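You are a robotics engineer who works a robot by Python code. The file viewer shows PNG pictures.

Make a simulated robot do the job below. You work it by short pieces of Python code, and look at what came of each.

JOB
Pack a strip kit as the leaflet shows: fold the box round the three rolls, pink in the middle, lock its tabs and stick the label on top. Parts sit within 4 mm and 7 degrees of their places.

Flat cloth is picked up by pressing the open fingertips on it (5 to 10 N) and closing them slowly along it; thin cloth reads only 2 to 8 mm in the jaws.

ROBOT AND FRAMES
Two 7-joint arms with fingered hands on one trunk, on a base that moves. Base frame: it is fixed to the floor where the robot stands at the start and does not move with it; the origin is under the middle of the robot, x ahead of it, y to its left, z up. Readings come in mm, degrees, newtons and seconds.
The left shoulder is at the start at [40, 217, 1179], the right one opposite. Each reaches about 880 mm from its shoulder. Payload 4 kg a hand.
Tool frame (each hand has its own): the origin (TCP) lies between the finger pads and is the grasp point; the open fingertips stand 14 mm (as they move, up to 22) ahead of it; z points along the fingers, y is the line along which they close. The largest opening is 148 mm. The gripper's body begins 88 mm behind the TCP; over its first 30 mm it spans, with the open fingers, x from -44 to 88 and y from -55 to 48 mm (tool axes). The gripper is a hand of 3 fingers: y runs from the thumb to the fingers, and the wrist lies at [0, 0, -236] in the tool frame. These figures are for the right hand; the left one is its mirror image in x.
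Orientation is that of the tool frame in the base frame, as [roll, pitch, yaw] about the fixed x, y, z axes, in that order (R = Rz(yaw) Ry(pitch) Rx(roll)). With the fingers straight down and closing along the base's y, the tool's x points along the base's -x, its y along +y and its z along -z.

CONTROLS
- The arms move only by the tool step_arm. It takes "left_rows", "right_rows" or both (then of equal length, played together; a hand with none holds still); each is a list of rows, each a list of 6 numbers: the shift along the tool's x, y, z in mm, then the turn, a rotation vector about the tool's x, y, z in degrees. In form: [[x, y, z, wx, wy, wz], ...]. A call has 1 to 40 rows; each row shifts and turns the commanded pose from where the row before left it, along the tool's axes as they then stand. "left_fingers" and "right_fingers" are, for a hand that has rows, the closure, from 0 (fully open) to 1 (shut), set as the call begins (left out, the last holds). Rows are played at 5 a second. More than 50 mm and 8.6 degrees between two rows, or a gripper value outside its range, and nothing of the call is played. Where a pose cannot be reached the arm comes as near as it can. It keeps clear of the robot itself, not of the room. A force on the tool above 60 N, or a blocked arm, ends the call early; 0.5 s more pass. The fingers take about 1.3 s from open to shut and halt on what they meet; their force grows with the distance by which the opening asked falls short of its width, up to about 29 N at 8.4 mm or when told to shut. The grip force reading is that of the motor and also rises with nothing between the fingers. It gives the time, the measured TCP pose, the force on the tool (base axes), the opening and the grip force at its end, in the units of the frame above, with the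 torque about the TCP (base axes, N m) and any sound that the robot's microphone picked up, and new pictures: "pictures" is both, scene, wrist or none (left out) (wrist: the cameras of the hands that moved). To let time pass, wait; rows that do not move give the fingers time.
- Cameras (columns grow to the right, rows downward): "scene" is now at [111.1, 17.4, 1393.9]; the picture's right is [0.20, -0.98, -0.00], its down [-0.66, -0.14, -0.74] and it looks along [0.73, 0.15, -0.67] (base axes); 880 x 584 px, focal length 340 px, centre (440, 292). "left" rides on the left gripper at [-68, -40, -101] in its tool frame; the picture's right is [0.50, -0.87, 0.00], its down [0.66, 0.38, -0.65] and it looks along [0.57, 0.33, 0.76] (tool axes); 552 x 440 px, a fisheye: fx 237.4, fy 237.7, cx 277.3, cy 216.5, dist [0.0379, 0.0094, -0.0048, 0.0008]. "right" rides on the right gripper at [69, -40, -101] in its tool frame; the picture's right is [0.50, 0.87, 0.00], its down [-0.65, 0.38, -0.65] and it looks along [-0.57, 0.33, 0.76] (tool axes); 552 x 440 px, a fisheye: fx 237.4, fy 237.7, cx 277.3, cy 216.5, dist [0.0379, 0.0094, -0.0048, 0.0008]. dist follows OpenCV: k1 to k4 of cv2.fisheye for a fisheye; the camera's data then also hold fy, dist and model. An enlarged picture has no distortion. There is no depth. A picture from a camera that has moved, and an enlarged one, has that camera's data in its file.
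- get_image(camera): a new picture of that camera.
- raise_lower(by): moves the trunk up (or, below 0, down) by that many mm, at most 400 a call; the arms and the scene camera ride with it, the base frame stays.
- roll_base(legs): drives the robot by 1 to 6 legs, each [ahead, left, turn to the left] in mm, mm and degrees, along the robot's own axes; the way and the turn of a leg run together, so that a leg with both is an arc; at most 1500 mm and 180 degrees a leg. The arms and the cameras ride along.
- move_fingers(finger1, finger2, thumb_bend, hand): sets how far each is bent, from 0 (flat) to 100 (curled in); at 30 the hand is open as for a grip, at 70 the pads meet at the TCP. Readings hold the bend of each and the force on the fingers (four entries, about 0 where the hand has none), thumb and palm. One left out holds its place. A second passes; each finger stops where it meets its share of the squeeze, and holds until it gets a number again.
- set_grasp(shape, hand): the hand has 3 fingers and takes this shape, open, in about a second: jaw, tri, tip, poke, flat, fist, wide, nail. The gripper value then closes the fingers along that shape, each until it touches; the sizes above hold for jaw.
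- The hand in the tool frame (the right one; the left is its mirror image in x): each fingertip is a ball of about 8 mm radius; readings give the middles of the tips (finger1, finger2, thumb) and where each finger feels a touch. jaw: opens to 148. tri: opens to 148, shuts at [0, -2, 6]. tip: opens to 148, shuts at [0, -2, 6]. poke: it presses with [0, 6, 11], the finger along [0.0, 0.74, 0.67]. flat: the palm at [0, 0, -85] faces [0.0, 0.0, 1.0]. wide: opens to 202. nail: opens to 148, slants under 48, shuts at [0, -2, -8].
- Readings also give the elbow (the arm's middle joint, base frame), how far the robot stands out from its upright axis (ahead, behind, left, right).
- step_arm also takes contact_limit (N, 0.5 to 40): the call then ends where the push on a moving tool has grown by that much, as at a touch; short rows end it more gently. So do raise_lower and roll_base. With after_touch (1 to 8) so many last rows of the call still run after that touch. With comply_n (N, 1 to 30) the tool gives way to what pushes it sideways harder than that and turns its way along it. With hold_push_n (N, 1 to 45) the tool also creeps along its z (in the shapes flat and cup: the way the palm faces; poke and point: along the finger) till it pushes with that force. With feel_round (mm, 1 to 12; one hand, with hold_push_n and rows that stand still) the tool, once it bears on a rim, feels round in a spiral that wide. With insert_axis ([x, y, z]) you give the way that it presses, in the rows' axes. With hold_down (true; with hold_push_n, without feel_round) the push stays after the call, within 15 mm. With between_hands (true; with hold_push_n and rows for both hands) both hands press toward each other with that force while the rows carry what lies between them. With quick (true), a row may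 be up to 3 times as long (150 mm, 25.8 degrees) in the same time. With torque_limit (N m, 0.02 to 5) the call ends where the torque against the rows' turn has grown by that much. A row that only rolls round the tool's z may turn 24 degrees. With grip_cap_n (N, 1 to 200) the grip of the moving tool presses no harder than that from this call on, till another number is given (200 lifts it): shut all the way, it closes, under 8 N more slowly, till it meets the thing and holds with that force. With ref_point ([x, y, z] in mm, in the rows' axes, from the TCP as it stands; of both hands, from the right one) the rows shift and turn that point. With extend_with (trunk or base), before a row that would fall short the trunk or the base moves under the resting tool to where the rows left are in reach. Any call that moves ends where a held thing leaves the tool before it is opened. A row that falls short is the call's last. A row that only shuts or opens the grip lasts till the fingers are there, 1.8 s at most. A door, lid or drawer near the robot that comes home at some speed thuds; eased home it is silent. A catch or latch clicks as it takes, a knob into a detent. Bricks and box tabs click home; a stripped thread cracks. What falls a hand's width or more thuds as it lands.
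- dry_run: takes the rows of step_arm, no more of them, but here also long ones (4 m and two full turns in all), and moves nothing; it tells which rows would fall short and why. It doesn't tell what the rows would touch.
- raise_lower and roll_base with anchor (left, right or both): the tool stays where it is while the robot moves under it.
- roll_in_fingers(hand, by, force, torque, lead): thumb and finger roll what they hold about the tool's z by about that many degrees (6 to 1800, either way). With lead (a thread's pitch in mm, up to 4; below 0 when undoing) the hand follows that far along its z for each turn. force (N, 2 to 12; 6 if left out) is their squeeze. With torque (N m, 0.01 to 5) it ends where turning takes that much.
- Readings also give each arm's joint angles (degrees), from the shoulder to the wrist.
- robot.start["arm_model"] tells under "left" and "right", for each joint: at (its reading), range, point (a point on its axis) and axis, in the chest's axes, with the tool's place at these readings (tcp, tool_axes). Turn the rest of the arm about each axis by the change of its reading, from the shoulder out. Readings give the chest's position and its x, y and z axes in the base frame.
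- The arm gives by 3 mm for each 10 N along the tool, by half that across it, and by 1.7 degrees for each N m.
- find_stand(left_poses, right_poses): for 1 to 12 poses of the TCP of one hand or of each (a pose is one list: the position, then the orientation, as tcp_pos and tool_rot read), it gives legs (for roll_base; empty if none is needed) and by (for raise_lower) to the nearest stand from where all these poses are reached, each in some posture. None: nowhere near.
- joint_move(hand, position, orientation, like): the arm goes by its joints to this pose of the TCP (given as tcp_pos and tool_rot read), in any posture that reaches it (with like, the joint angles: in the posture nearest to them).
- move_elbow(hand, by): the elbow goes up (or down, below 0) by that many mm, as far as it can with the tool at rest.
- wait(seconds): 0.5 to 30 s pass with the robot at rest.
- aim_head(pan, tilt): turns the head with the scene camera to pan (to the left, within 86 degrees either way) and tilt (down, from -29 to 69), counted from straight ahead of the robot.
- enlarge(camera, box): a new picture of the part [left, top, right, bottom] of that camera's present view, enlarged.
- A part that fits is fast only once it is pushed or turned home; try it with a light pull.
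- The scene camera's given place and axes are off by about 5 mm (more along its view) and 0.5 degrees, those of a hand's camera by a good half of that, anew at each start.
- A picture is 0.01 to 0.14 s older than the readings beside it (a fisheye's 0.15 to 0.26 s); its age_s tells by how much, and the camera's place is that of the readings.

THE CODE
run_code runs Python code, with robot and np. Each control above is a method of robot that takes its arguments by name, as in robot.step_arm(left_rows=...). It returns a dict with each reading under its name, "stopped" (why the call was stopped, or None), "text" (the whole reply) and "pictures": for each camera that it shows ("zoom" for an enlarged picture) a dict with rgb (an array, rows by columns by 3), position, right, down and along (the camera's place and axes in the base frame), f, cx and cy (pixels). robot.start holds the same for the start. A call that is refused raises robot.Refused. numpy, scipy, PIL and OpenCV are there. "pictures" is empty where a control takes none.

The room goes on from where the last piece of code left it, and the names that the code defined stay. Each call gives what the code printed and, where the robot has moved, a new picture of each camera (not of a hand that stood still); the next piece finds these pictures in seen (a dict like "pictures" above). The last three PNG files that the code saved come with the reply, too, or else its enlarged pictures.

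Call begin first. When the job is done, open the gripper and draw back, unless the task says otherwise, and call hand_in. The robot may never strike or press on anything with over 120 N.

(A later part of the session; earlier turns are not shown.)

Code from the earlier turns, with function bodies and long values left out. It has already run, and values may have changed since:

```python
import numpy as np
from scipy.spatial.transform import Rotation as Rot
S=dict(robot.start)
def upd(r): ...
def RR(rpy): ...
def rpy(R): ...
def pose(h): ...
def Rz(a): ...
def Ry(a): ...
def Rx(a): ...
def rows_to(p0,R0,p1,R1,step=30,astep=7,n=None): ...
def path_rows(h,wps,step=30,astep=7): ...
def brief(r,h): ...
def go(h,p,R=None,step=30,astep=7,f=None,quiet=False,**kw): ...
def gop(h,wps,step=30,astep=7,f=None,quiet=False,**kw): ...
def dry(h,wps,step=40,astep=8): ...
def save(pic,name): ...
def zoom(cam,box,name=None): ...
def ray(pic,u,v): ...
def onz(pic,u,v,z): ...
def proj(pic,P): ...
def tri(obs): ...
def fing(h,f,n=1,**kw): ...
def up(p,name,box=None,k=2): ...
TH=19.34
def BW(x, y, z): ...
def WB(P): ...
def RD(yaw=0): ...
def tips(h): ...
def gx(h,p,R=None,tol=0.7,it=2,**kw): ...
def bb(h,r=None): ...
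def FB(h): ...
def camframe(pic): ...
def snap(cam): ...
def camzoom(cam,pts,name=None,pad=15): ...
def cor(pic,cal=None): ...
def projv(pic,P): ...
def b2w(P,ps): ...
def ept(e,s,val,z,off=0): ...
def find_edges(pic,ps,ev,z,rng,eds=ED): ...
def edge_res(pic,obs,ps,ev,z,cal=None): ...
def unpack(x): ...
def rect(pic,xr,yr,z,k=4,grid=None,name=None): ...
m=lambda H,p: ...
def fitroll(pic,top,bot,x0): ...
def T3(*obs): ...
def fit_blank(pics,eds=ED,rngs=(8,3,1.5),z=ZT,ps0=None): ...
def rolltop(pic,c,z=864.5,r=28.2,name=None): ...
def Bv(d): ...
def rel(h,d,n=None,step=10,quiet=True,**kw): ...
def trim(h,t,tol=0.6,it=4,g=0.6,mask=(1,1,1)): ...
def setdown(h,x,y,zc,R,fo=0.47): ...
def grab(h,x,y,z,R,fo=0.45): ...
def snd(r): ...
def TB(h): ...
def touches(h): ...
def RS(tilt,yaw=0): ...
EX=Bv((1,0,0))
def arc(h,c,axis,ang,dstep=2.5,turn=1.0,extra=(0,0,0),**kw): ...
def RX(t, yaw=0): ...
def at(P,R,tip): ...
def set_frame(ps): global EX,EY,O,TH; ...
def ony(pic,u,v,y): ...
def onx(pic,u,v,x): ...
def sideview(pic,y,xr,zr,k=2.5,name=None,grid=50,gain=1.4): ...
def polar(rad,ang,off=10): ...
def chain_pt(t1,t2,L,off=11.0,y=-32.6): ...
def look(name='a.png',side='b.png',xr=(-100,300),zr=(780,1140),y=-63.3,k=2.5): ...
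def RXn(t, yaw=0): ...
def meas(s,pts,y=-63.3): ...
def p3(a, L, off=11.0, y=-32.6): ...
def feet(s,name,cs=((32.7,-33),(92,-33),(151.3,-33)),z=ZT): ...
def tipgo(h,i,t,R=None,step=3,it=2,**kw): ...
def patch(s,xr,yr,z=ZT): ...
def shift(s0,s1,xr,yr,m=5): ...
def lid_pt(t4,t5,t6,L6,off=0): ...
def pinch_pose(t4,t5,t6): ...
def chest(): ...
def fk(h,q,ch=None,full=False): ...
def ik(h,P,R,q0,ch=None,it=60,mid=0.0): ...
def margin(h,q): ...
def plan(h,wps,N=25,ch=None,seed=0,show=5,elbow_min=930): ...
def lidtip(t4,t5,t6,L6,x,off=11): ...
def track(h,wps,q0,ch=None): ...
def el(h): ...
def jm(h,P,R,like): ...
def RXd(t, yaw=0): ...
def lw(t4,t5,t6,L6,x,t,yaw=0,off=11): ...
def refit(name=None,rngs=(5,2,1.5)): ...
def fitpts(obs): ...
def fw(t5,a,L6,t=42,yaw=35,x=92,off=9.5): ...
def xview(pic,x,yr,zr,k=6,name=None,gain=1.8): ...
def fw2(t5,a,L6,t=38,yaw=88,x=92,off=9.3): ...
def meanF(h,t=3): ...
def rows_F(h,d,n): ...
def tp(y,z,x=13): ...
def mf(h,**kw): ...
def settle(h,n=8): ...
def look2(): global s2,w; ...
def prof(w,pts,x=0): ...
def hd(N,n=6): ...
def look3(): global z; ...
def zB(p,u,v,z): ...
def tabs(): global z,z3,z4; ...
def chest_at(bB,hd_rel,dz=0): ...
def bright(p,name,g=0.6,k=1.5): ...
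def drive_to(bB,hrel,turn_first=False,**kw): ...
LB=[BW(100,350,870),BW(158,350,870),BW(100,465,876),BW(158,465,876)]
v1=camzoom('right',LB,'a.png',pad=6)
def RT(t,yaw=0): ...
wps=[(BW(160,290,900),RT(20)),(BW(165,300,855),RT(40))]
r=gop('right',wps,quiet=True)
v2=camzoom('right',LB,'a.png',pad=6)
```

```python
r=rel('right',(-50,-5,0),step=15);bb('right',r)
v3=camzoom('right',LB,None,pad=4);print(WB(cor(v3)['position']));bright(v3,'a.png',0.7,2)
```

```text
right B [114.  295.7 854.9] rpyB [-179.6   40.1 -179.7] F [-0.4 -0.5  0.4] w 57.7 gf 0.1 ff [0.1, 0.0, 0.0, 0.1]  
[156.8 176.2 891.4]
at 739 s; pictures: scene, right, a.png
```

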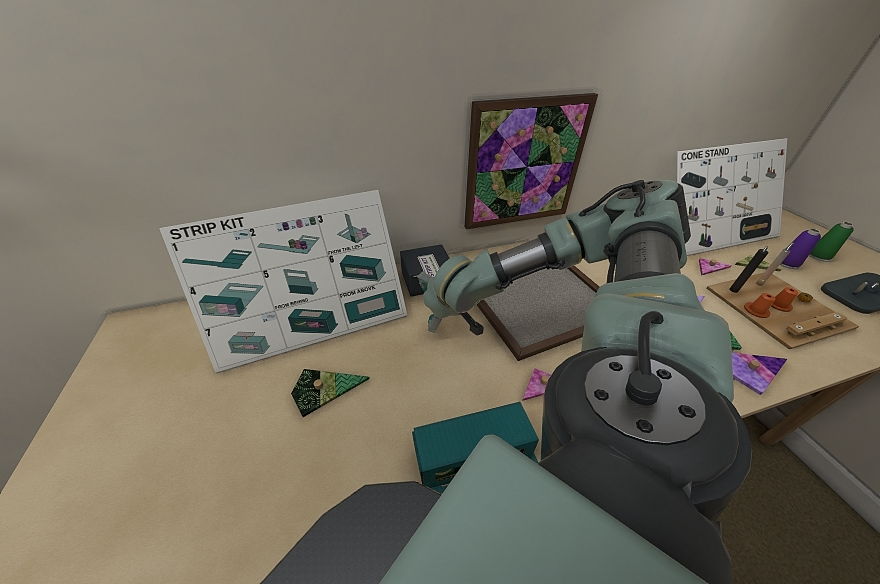

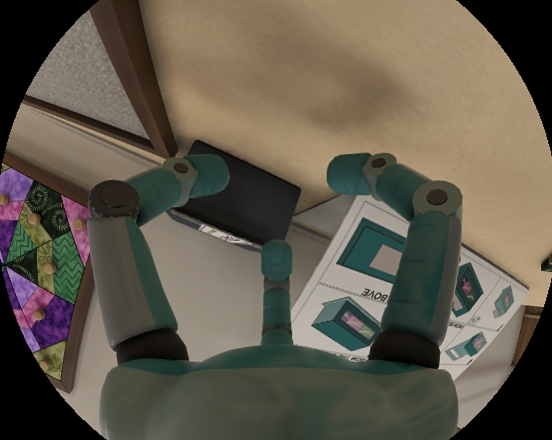

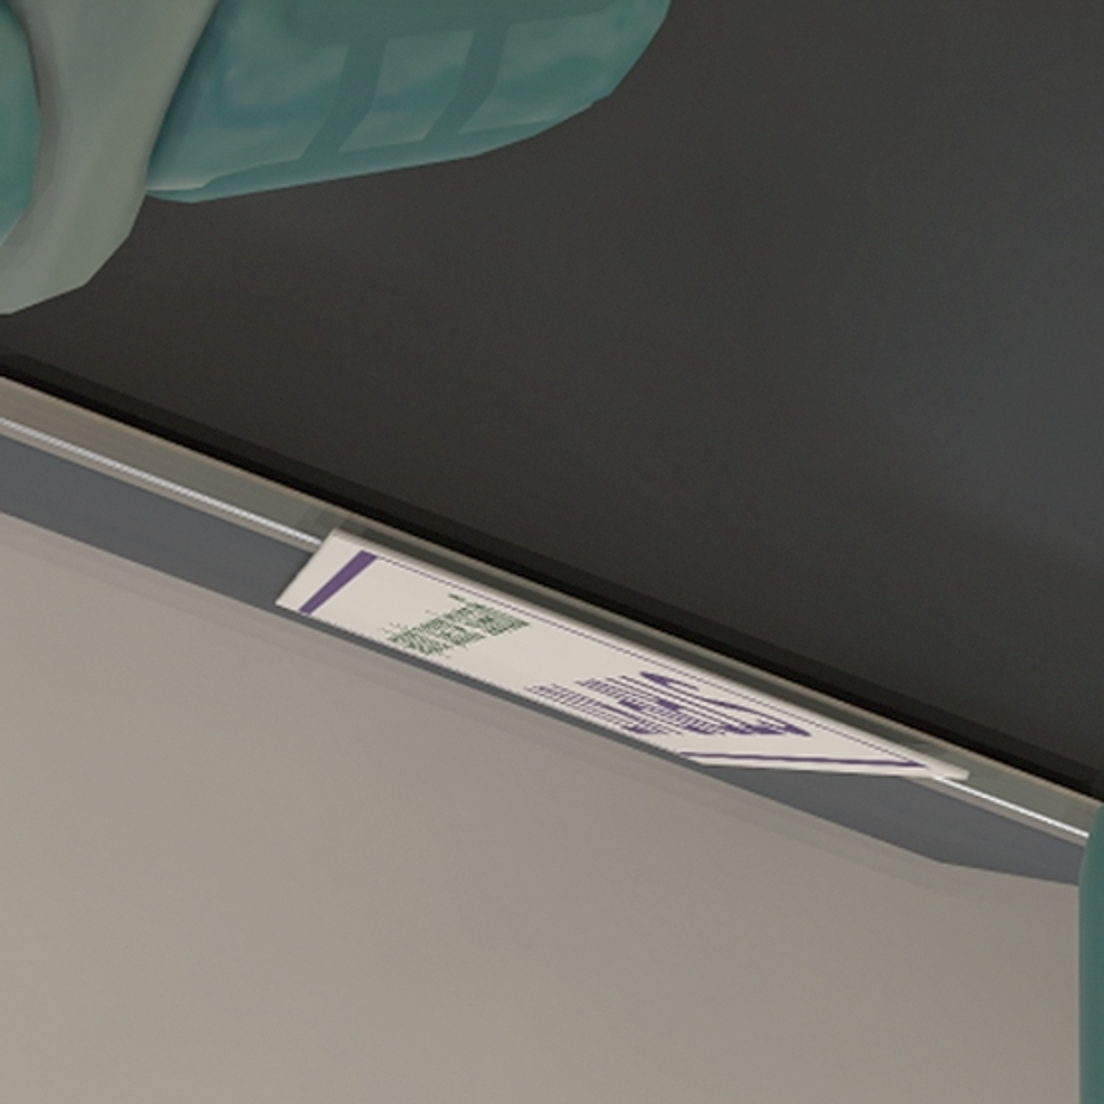

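```python
C={}
for nm,a,b in (('nearR',(281,142),(333,532)),('nearL',(485,215),(968,775)),('farR',(126,428),(276,603)),('farL',(294,473),(693,762))):
    C[nm],e=T3((v1,*a),(v3,b[0]/2,b[1]/2));print(nm,C[nm],e, zB(v1,*a,874))
print('bar',T3((v1,82,195),(v2,43,206)))
print('thick',ony(v3,650/2,648/2,C['nearR'][1]),ony(v3,647/2,657/2,C['nearR'][1]))
```

```text
nearR [146.  361.9 876.2] [0.5 0.5] [145.9 363.7 874. ]
nearL [103.9 359.7 876.4] [0.7 0.7] [103.4 361.9 874. ]
farR [142.1 462.3 875.9] [0.5 0.5] [142.1 465.2 874. ]
farL [100.8 459.7 876.6] [0.4 0.4] [ 99.9 463.5 874. ]
bar (array([173.6, 393.4, 875.5]), array([0.4, 0.4]))
thick [125.  361.9 876. ] [125.  361.9 876.6]
at 739 s; pictures: none, as the robot has not moved
```

```python
wps=[(BW(120,270,890),RT(20)),(BW(120,220,860),RD(0))]
r=gop('right',wps,quiet=True);bb('right',r);el('right')
for f in (0.5,0.55,0.58,0.61,0.64,0.67,0.70,0.75):
    r=fing('right',f,n=4);print(f,S['right_grip_width'],S['right_fingertips'],S['right_bend'])
```

```text
right B [119.6 220.9 860.4] rpyB [179.9   0.5 179.8] F [ 0.2  0.8 -0.8] w 57.7 gf 0.0 ff [0.0, 0.1, 0.0, 0.0]  
right elbow [ 353.1   74.6 1174. ] [87.0, 83.0, -103.2, 109.3, 109.7, -88.4, 0.7]
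0.5 74.6 [[38.6, 22.2, 6.8], [-39.3, 22.6, 7.2], [0.2, -45.7, 5.3]] [50.0, 50.0, 50.0]
0.55 67.0 [[35.1, 20.1, 3.3], [-35.4, 20.3, 2.8], [-0.4, -40.0, 2.3]] [53.0, 53.0, 48.0]
0.58 62.3 [[34.4, 19.1, 0.8], [-32.4, 19.2, 0.1], [-0.3, -38.6, 0.1]] [55.0, 55.0, 46.0]
0.61 56.2 [[30.8, 17.8, -2.4], [-30.8, 17.9, -2.0], [-0.1, -35.3, -3.2]] [56.0, 57.0, 47.0]
0.64 52.1 [[29.6, 16.3, -5.4], [-30.5, 17.1, -4.4], [0.5, -33.9, -5.8]] [58.0, 58.0, 48.0]
0.67 48.8 [[27.0, 16.0, -8.1], [-26.6, 15.7, -7.5], [0.0, -31.5, -7.2]] [61.0, 61.0, 49.0]
0.7 42.5 [[26.3, 15.3, -7.6], [-25.7, 14.7, -7.7], [0.2, -30.5, -8.3]] [62.0, 62.0, 51.0]
0.75 36.1 [[22.6, 12.7, -7.1], [-22.2, 13.4, -7.8], [0.4, -26.6, -7.6]] [65.0, 65.0, 53.0]
at 752 s; pictures: scene, right
```

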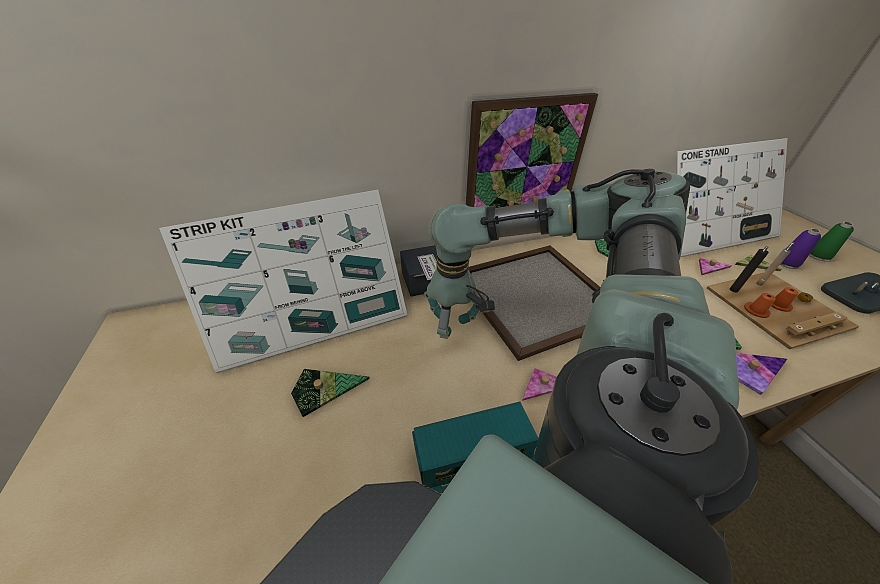

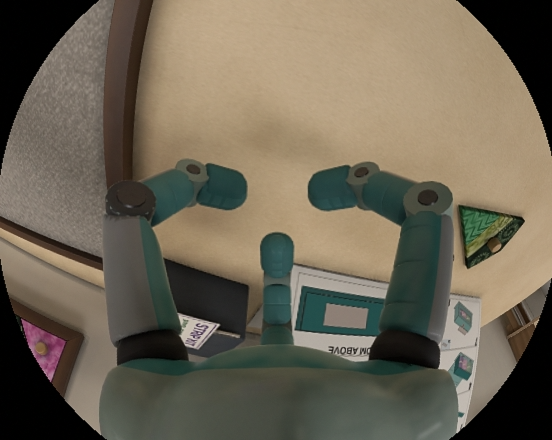

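```python
r=fing('right',0.55,n=4)
r=gx('right',BW(120,220,822),RD(0))
for f in (0.55,0.59,0.63,0.67):
    r=fing('right',f,n=4)
    r=rel('right',(0,0,-26 if f==0.55 else -14),n=12,contact_limit=3)
    r=upd(robot.step_arm(right_rows=[[0]*6]*6,hold_push_n=3))
    print(f,WB(pose('right')[0]),S['right_grip_width'],S['right_finger forces']);print('  tips',S['right_fingertips']);print('  touch',S['right_touch'])
    r=rel('right',(0,0,5),n=2)
```

```text
right B [122.  219.2 822.3] rpyB [-179.6    0.2 -179.8] F [-0.5  0.3  0. ] w 66.4 gf 0.1 ff [0.1, 0.1, 0.0, 0.1]  
0.55 [120.6 218.9 813.2] 66.5 [3.9, 0.9, 0.1, 0.0, 0.0, 0.0]
  tips [[35.0, 20.0, 2.9], [-35.8, 20.6, 3.6], [0.4, -40.7, 3.1]]
  touch [[33.8, 22.1, 11.2], [-34.0, 21.5, 12.3], None]
0.59 [119.3 220.3 808.2] 60.4 [2.9, 0.0, 0.0, 0.0, 0.7, 0.1]
  tips [[34.2, 18.6, -1.3], [-32.8, 18.4, -1.2], [0.0, -38.3, -0.6]]
  touch [[31.2, 19.3, 7.8], None, [-0.4, -39.0, 8.1]]
0.63 [119.7 219.5 804.4] 54.4 [0.7, 1.5, 0.0, 0.0, 0.6, 0.0]
  tips [[29.5, 17.7, -4.0], [-30.9, 17.2, -4.3], [0.1, -35.2, -3.9]]
  touch [[27.6, 15.7, 4.7], [-26.1, 18.6, 4.2], [2.2, -33.5, 4.5]]
0.67 [119.2 219.6 801.3] 49.3 [1.2, 0.9, 0.1, 0.1, 0.1, 0.0]
  tips [[28.0, 16.8, -8.8], [-27.9, 15.7, -7.2], [-0.4, -31.8, -6.5]]
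  touch [[25.2, 14.1, 1.0], [-23.2, 17.8, 1.2], None]
at 779 s; pictures: scene, right
```

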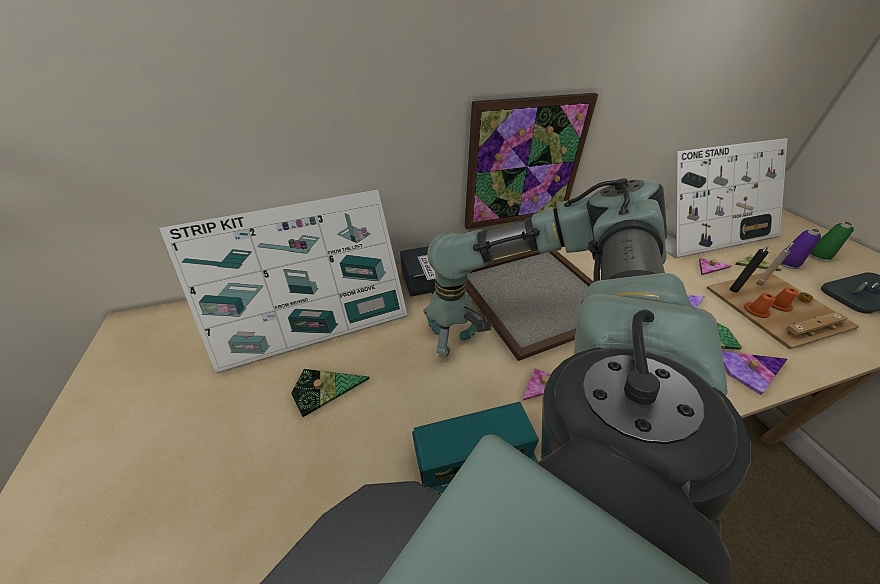

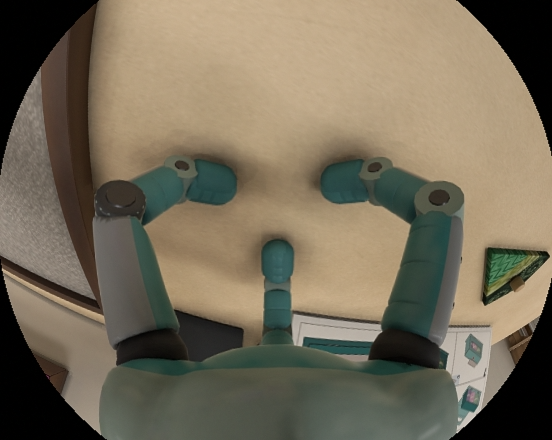

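```python
r=rel('right',(0,0,8),n=2)
r=fing('right',0.59,n=4,grip_cap_n=4)
r=rel('right',(0,0,-12),n=10,contact_limit=3)
def press(N,n=6):
    r=upd(robot.step_arm(right_rows=[[0]*6]*n,hold_push_n=N));return r
def st(tag=''):
    print(tag,WB(pose('right')[0]),'w',S['right_grip_width'],'F',FB('right'),'ff',S['right_finger forces'][:5]);print('    tips',S['right_fingertips'],'touch',S['right_touch'])
for f in (0.612,0.634,0.656,0.678):
    press(8);st('pressed')
    r=fing('right',f,n=2);st(f)
r=rel('right',(0,0,25),n=3)
```

```text
pressed [118.4 219.9 807.7] w 60.7 F [ 0.4 -1.8  8.4] ff [4.4, 0.6, 0.0, 0.0, 2.9]
    tips [[33.1, 19.1, -0.3], [-33.0, 18.4, -1.1], [0.6, -38.5, 1.0]] touch [[31.1, 19.4, 8.5], [-29.3, 20.2, 9.3], [0.0, -39.0, 9.0]]
0.612 [119.6 220.9 805.4] w 57.0 F [ 0.5 -0.1  1.1] ff [0.2, 0.1, 0.0, 0.1, 0.0]
    tips [[27.0, 16.5, -1.8], [-28.8, 15.3, -3.1], [-0.3, -33.1, -2.4]] touch [[23.2, 17.8, 6.0], None, None]
pressed [119.4 221.3 805.6] w 56.7 F [0.6 0.4 2.8] ff [1.3, 1.0, 0.0, 0.0, 0.1]
    tips [[33.9, 20.4, -2.8], [-32.2, 18.9, -2.4], [-0.6, -37.4, -2.5]] touch [[30.6, 18.9, 5.8], [-28.7, 19.8, 6.2], None]
0.634 [120.3 218.3 804.3] w 53.1 F [-0.5 -0.7 -0.3] ff [0.0, 0.1, 0.1, 0.0, 0.1]
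    tips [[29.1, 17.5, -4.6], [-30.2, 16.6, -5.3], [-0.6, -33.7, -5.2]] touch [[30.6, 18.9, 5.8], [-28.7, 19.8, 6.2], None]
pressed [118.4 220.2 804. ] w 53.4 F [ 1.1 -0.3  9.4] ff [5.2, 2.7, 0.0, 0.0, 1.3]
    tips [[30.1, 17.3, -4.7], [-30.2, 16.6, -5.3], [-0.8, -35.0, -5.2]] touch [[27.5, 16.8, 4.4], [-26.3, 17.4, 4.6], [0.9, -31.5, 4.4]]
0.656 [119.6 219.5 801.1] w 49.5 F [ 0.7 -0.3  3.9] ff [1.5, 1.4, 0.0, 0.1, 0.6]
    tips [[28.9, 16.3, -6.4], [-30.1, 16.9, -7.4], [0.6, -32.9, -5.9]] touch [[25.0, 15.7, 1.2], [-24.6, 16.7, 2.1], [2.2, -28.5, 1.4]]
pressed [119.3 219.9 801.6] w 51.1 F [ 1.9 -1.1  9.2] ff [6.5, 3.1, 0.0, 0.0, 0.0]
    tips [[30.6, 17.5, -5.7], [-30.2, 17.1, -6.2], [-0.2, -33.4, -7.4]] touch [[26.0, 15.5, 2.3], [-26.7, 15.8, 2.0], None]
0.678 [119.8 220.3 799.8] w 48.6 F [-0.4 -1.   2.8] ff [0.9, 0.9, 0.0, 0.0, 0.8]
    tips [[26.6, 15.5, -8.6], [-26.5, 16.4, -9.0], [0.8, -32.0, -7.7]] touch [[21.8, 14.1, -0.9], [-23.0, 14.9, 0.4], [1.2, -28.9, 0.1]]
at 794 s; pictures: scene, right
```

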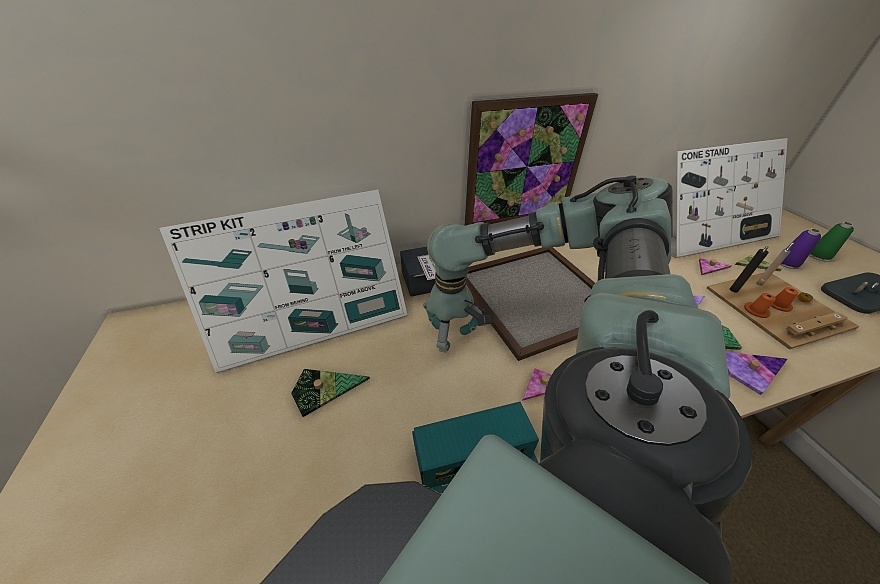

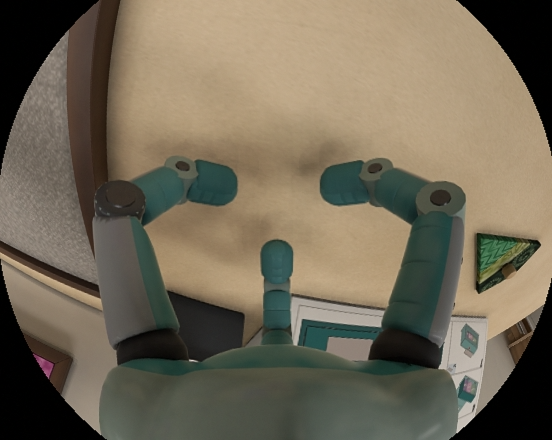

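```python
r=fing('right',0.57,n=3)
wps=[(BW(120,260,920),RD(1)),(BW(113,400,925),RD(2)),(BW(112.6,426.6,910),RD(2))]
dry('right',wps+[(BW(112.6,426.6,872),RD(2))])
r=gop('right',wps,quiet=True);bb('right',r);el('right');print(TB('right'))
v4=camzoom('right',LB,'a.png',pad=6)
```

```text
every row is in reach
right fingertips at the last pose, as now bent (base frame): [[1009.0, 34.0, 872.0], [1073.0, 62.0, 872.0], [1066.0, -7.0, 872.0]]
right B [110.7 426.7 911.4] rpyB [ 179.9    0.  -178. ] F [-0.2 -0.1  0.1] w 63.1 gf 0.1 ff [0.1, 0.0, 0.0, 0.0]  
right elbow [ 185.1  154.9 1169.4] [85.3, 54.0, -89.3, 38.2, 123.3, -103.5, -38.0]
[[ 91.6 391.4 909.9]
 [ 89.3 460.5 910.4]
 [150.3 428.2 910.7]]
at 798 s; pictures: scene, right, a.png
```

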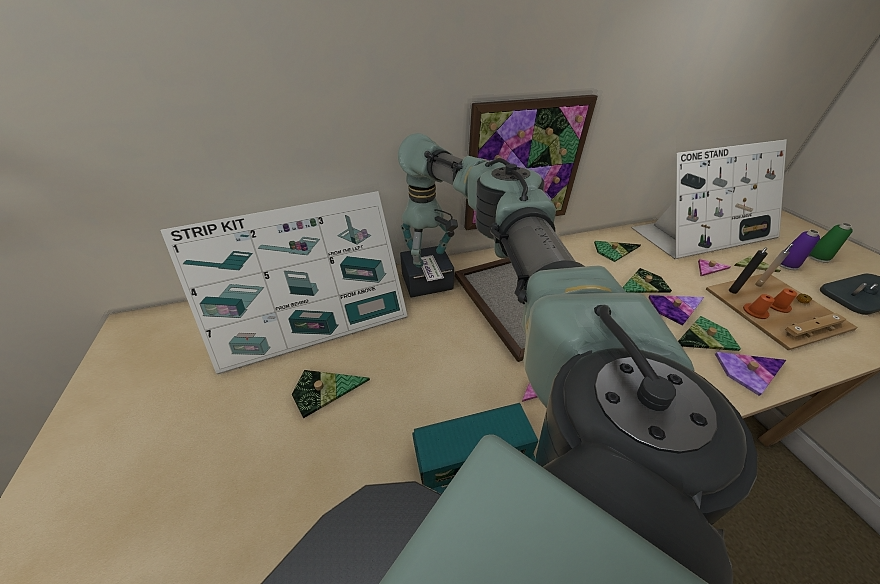

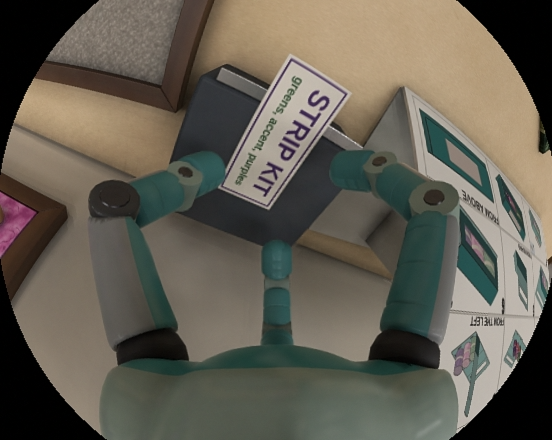

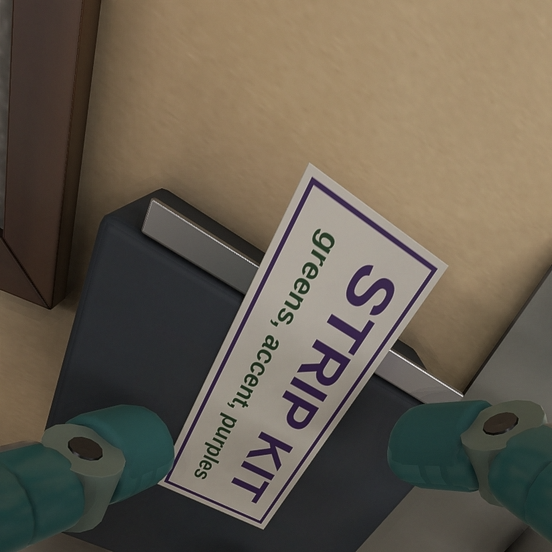

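```python
for nm,a,b in (('nearR',(309,163),(281,142)),('nearL',(448,265),(485,215)),('farL',(262,529),(294,473))):
    print(nm,T3((v4,*a),(v1,*b)),zB(v4,*a,875.5))
print('bar',T3((v4,141,231),(v1,82,195)),zB(v4,153,200,875),zB(v4,141,231,875))
r=fing('right',0.58,n=3)
r=gx('right',BW(112.6,427,892),RD(2));print(TB('right'))
v5=camzoom('right',[BW(85,350,872),BW(165,350,872),BW(85,470,876),BW(165,470,876)],'a.png',pad=6)
im=rect(v5,(70,180),(350,480),875.5,k=6,grid=10,name='b.png')
```

```text
nearR (array([146. , 361.2, 876.8]), array([0.6, 0.6])) [145.3 361.  875.5]
nearL (array([104.5, 359.2, 877.1]), array([0.5, 0.5])) [103.4 359.2 875.5]
farL (array([101.2, 458. , 877.7]), array([0.6, 0.6])) [ 99.7 459.6 875.5]
bar (array([173.6, 394. , 874.9]), array([0.4, 0.4])) [173.  386.4 875. ] [173.1 393.8 875. ]
right B [111.8 427.3 892.4] rpyB [-179.7   -0.2 -178. ] F [0.5 0.1 0.8] w 61.9 gf 0.0 ff [0.0, 0.0, 0.0, 0.0]  
[[ 92.9 393.3 892.5]
 [ 91.1 460.1 891.6]
 [149.6 428.4 892.6]]
at 800 s; pictures: scene, right, a.png, b.png
```

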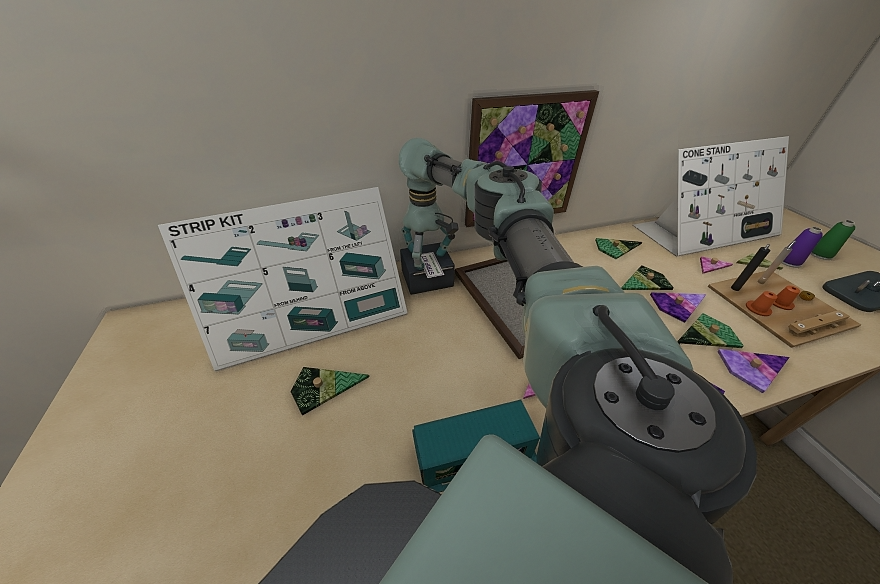

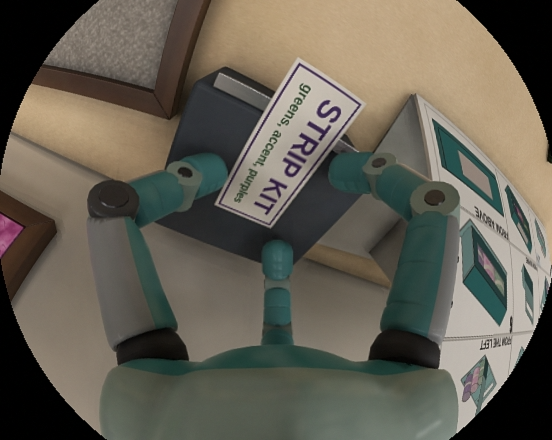

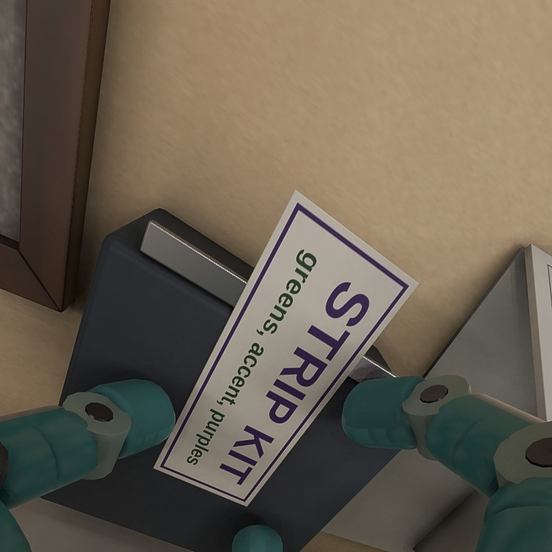

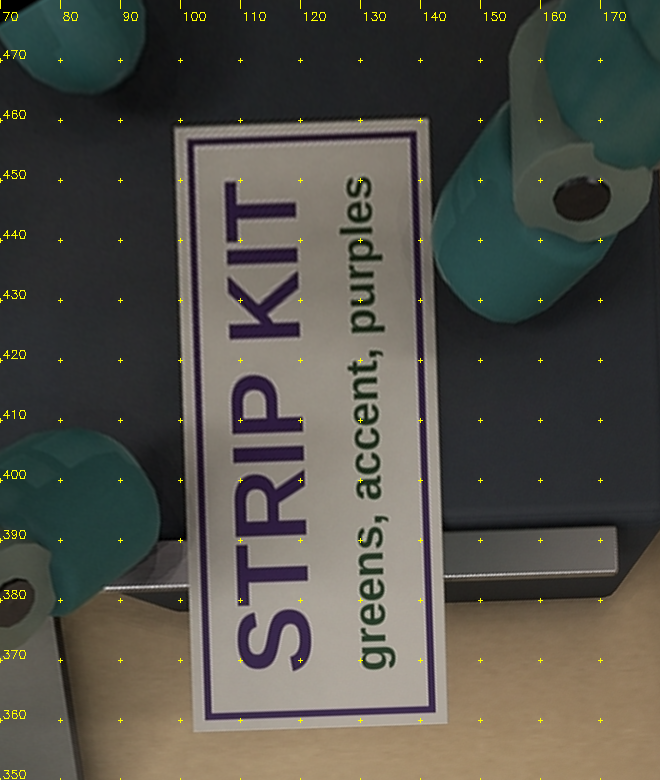

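```python
r=gx('right',BW(112.3,402.5,890),RD(2));trim('right',(112.3,402.5,889),tol=0.5)
r=rel('right',(0,0,-10),n=10,contact_limit=3);bb('right',r)
press(4);st('pressed')
def TC(h):
    p,R=pose(h);return [None if t is None else np.round(WB(p+R@np.array(t)),1).tolist() for t in S[h+'_touch']]
print(TB('right'),TC('right'))
def lab(zl=876.5):
    global v5
    v5=camzoom('right',[BW(85,350,872),BW(165,350,872),BW(85,470,876),BW(165,470,876)],'a.png',pad=6)
    im=rect(v5,(70,180),(350,480),zl,k=6,grid=10,name='b.png')
lab()
```

```text
right B [110.6 401.8 891.8] rpyB [ 179.4   -0.2 -177.9] F [ 0.4 -0.1  1. ] w 61.9 gf 0.0 ff [0.0, 0.0, 0.1, 0.1]  
right B [111.6 402.3 885.8] rpyB [ 179.5   -0.2 -177.9] F [-0.7 -0.6  1.3] w 61.8 gf 0.2 ff [0.0, 0.0, 0.1, 0.0] STOP stopped in row 7 (right hand): the force on the tool changed by as much as was asked; the commanded pose now lies on the row's line, as far along as the tool got 
pressed [111.7 402.5 885.7] w 61.8 F [-1.6  0.1  4.7] ff [0.0, 0.0, 0.1, 0.0, 4.2]
    tips [[33.3, 20.1, -0.1], [-33.5, 19.6, 0.6], [0.5, -38.9, 0.0]] touch [None, None, [-0.5, -39.2, 9.3]]
[[ 92.9 368.5 885.9]
 [ 90.8 435.3 885.1]
 [150.6 403.5 885.6]] [None, None, [150.8, 404.5, 876.3]]
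at 808 s; pictures: scene, right, a.png, b.png
```

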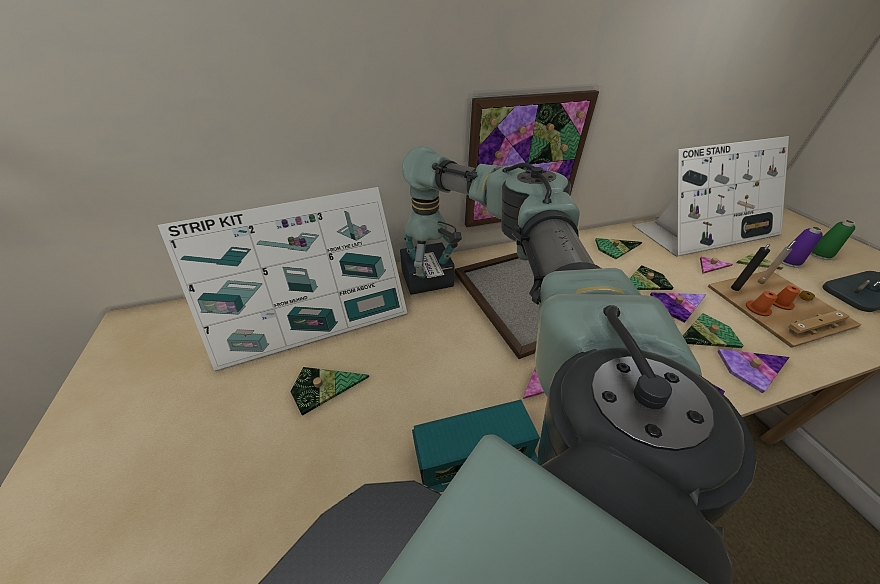

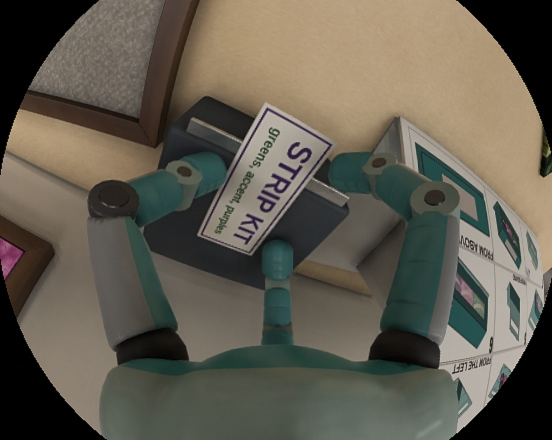

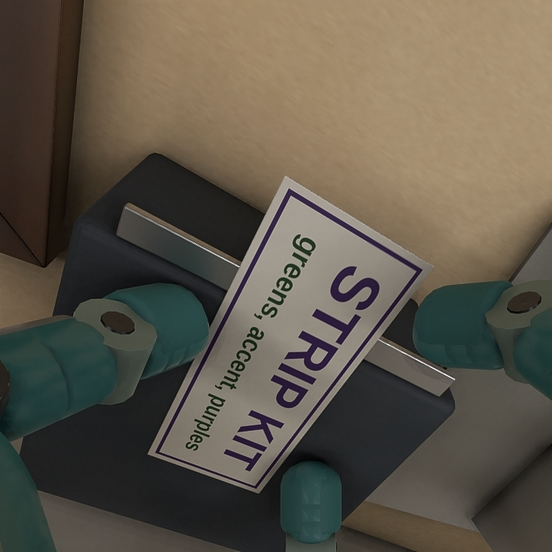

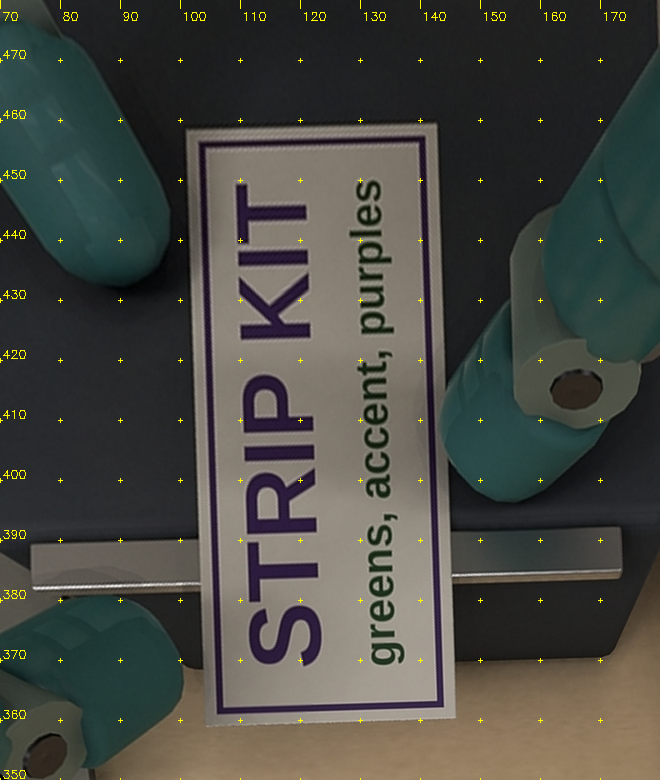

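```python
press(11,8);st('pressed');print(TC('right'))
r=fing('right',0.61,n=2,grip_cap_n=4);st(0.61);print(TC('right'),snd(r))
press(11,8);st('pressed');print(TC('right'),TB('right'))
lab()
```

```text
pressed [111.7 402.8 885.5] w 62.2 F [ 1.3 -2.  11.4] ff [0.1, 3.4, 0.0, 0.0, 8.7]
    tips [[33.3, 20.1, -0.1], [-33.5, 19.6, 0.6], [0.5, -38.9, 0.0]] touch [None, [-31.2, 18.4, 9.5], [0.1, -40.2, 8.6]]
[None, [92.2, 433.3, 876.0], [151.9, 404.1, 877.0]]
0.61 [114.  401.8 883. ] w 58.5 F [0.3 1.  5.2] ff [0.6, 2.6, 0.0, 0.0, 3.3]
    tips [[29.6, 17.2, -1.2], [-29.8, 18.3, -2.2], [-0.5, -37.0, -2.3]] touch [[29.4, 11.7, 7.2], [-27.9, 14.5, 6.9], [-0.4, -35.7, 7.1]]
[[103.4, 372.0, 875.8], [98.5, 429.2, 876.0], [149.7, 403.5, 876.0]] 
pressed [112.4 403.  880.2] w 55.7 F [ 0.8 -3.8 11.1] ff [0.0, 4.3, 0.0, 0.0, 7.3]
    tips [[31.4, 17.5, -3.1], [-30.2, 18.7, -4.0], [0.2, -34.9, -4.3]] touch [None, [-28.1, 14.2, 4.3], [-0.3, -32.8, 5.1]]
[None, [97.2, 430.6, 876.0], [145.2, 404.5, 875.0]] [[ 96.  371.  883.3]
 [ 92.7 432.5 884.3]
 [147.3 404.  884.4]]
at 813 s; pictures: scene, right, a.png, b.png
```

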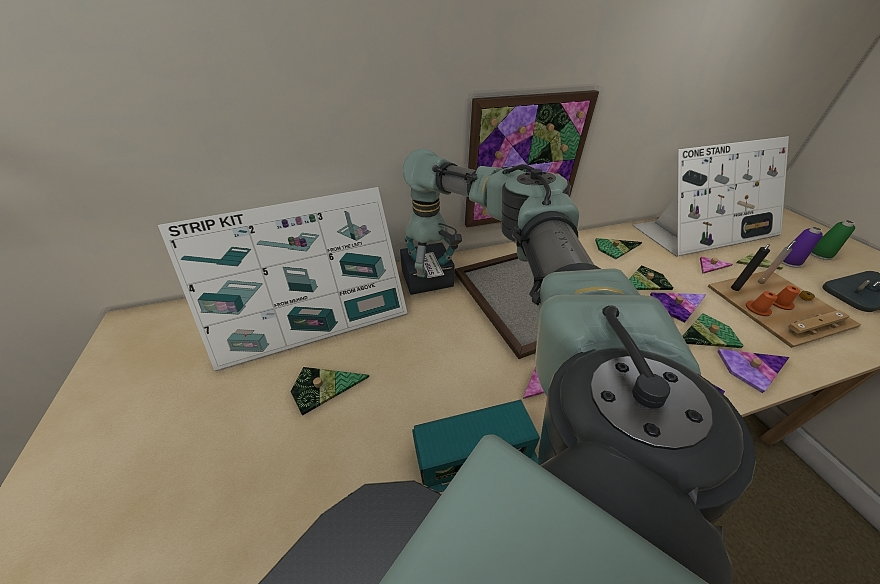

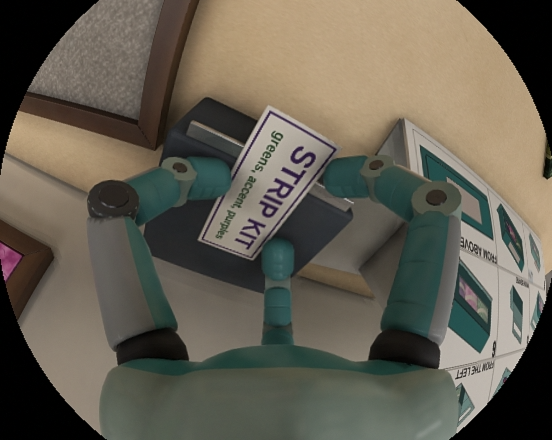

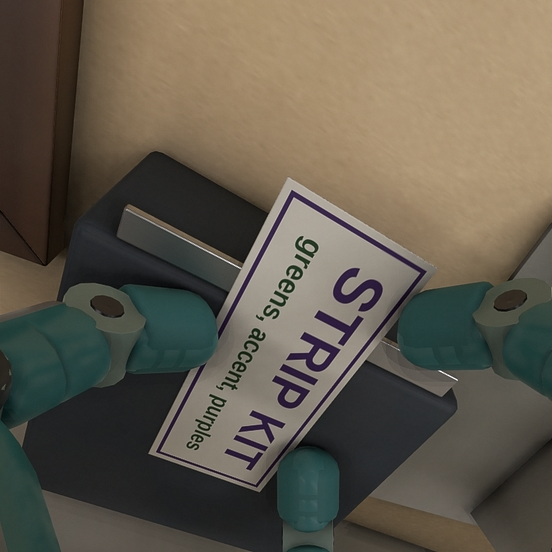

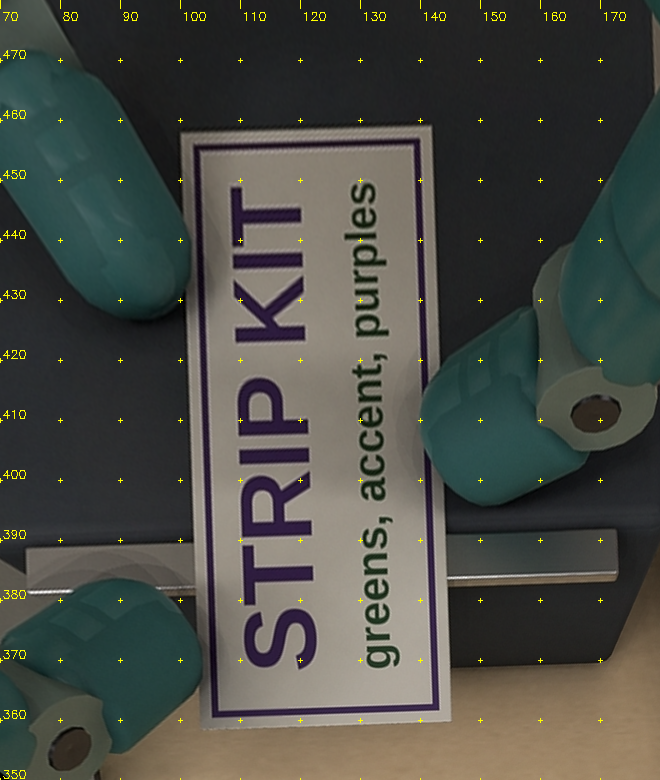

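```python
r=upd(robot.step_arm(right_rows=[[0,0,0.6,0,0,0],[0,0,0.4,0,0,0],[0]*6],right_fingers=0.645,grip_cap_n=4));st(0.645);print(TC('right'),TB('right'),snd(r),S['right_finger_force'])
lab()
```

```text
0.645 [113.1 403.6 877.3] w 51.3 F [2.8 4.1 6. ] ff [1.2, 1.7, 0.1, 0.1, 7.3]
    tips [[27.5, 16.1, -5.8], [-27.6, 16.6, -6.0], [0.0, -35.1, -6.3]] touch [[26.5, 10.1, 1.9], [-26.3, 12.3, 2.1], [1.1, -32.1, 2.4]]
[[104.0, 376.7, 875.4], [99.8, 429.4, 875.2], [145.2, 403.7, 874.8]] [[ 98.  375.5 883.1]
 [ 95.5 430.6 883.3]
 [148.2 404.9 883.5]]  1.1
at 814 s; pictures: scene, right, a.png, b.png
```

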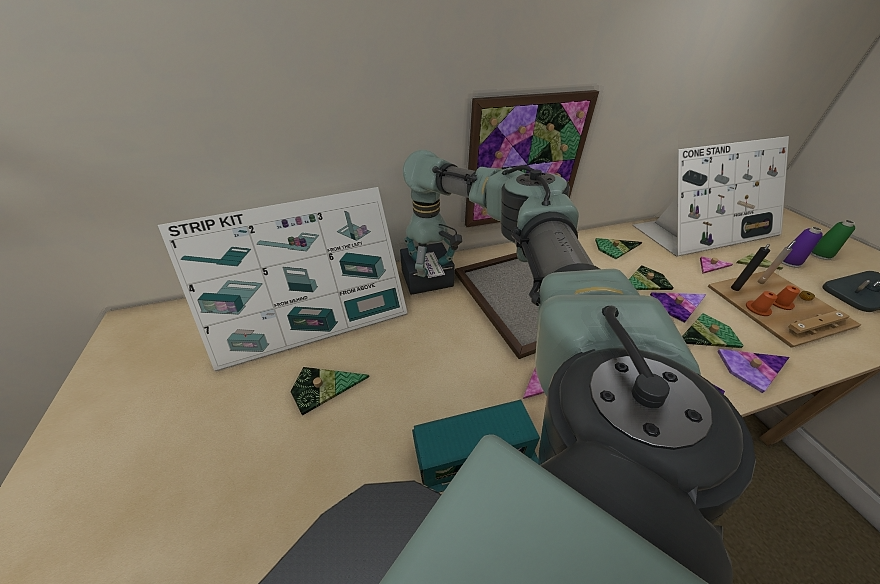

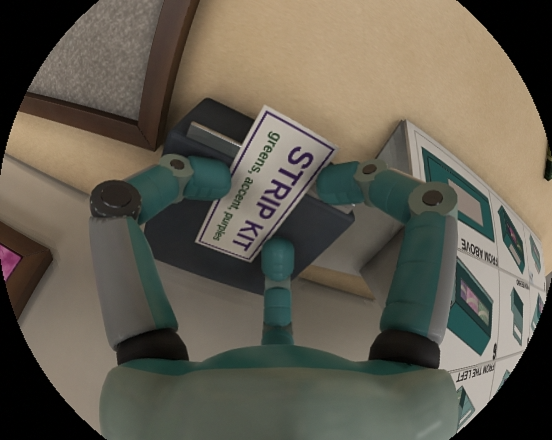

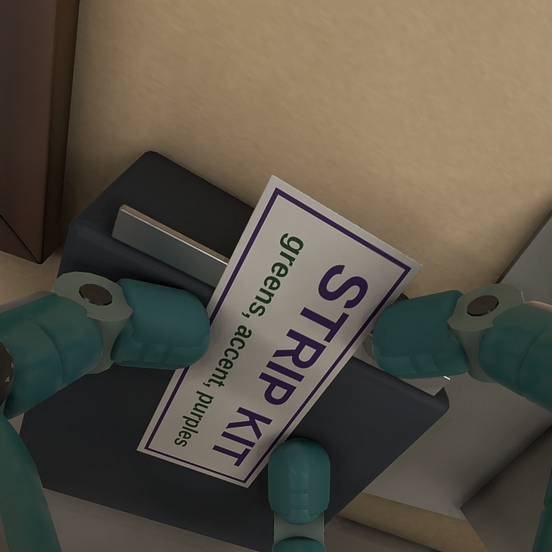

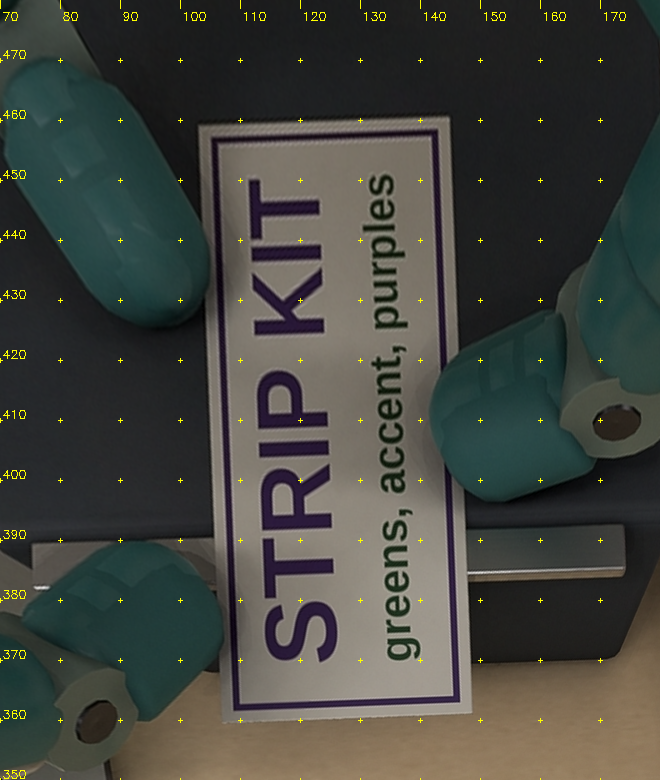

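```python
r=upd(robot.step_arm(right_rows=[[0,0,0.6,0,0,0],[0,0,0.4,0,0,0],[0]*6,[0]*6],right_fingers=0.68,grip_cap_n=4));st(0.68);print(TC('right'),TB('right'),snd(r),S['right_finger_force'])
lab()
```

```text
0.68 [113.2 403.6 876.8] w 51.0 F [3.1 2.5 8.6] ff [2.7, 3.2, 0.1, 0.0, 11.0]
    tips [[25.6, 15.7, -7.2], [-27.6, 16.6, -6.0], [0.0, -35.1, -6.3]] touch [[25.8, 10.1, 2.2], [-26.7, 11.6, 1.9], [0.8, -30.7, 2.2]]
[[104.0, 377.4, 874.6], [100.6, 429.8, 874.9], [143.9, 403.9, 874.5]] [[ 98.4 377.4 884. ]
 [ 95.6 430.5 882.8]
 [148.3 404.8 883. ]]  4.7
at 815 s; pictures: scene, a.png, b.png
```

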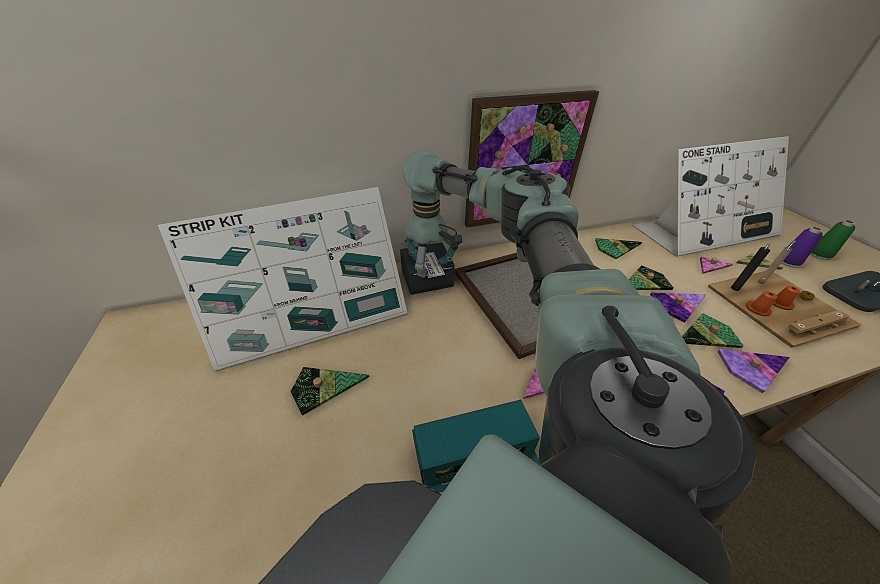

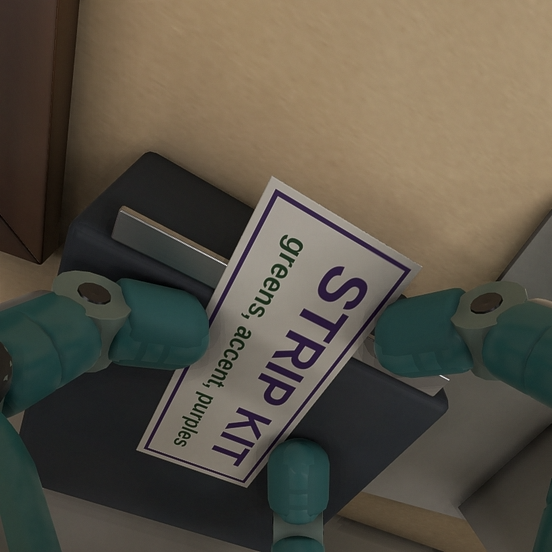

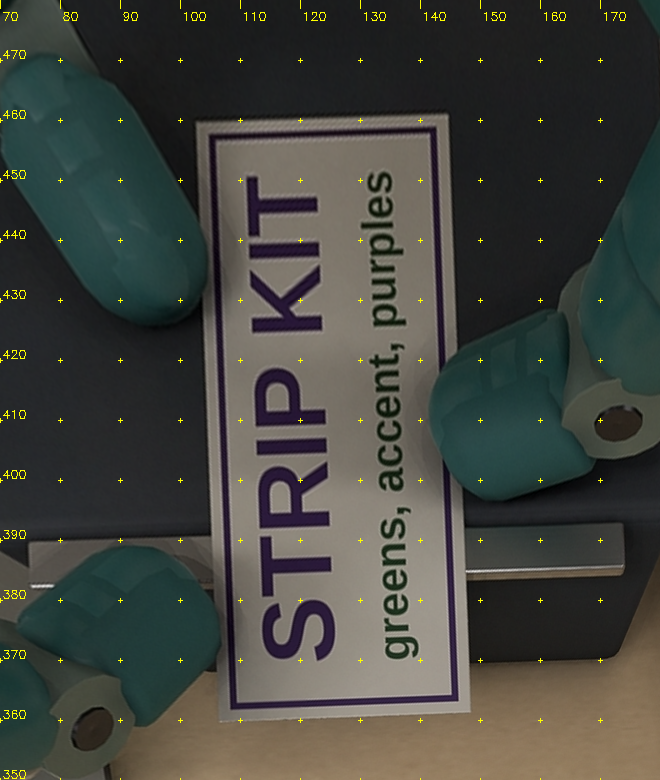

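```python
r=upd(robot.step_arm(right_rows=[[0,0,-1,0,0,0]]*7+[[0]*6]));bb('right',r);st('lift');print(TC('right'),TB('right'),S['right_finger_force'])
lab()
```

```text
right B [112.7 403.2 879.9] rpyB [ 179.7   -0.3 -177.9] F [-0.1  0.   0.8] w 48.2 gf 1.9 ff [0.0, 2.5, 0.0, 0.1]  
lift [112.7 403.2 879.9] w 48.2 F [-0.1  0.   0.8] ff [0.0, 2.5, 0.0, 0.1, 2.5]
    tips [[24.7, 14.5, -9.3], [-28.2, 17.7, -7.4], [-0.1, -32.4, -8.0]] touch [None, [-25.8, 11.5, 0.2], [-6.2, -26.3, -0.1]]
[None, [100.3, 428.6, 879.6], [138.8, 410.4, 879.8]] [[ 99.2 378.  889.4]
 [ 94.  430.8 887.2]
 [145.1 404.5 887.7]] 1.9
at 817 s; pictures: scene, a.png, b.png
```

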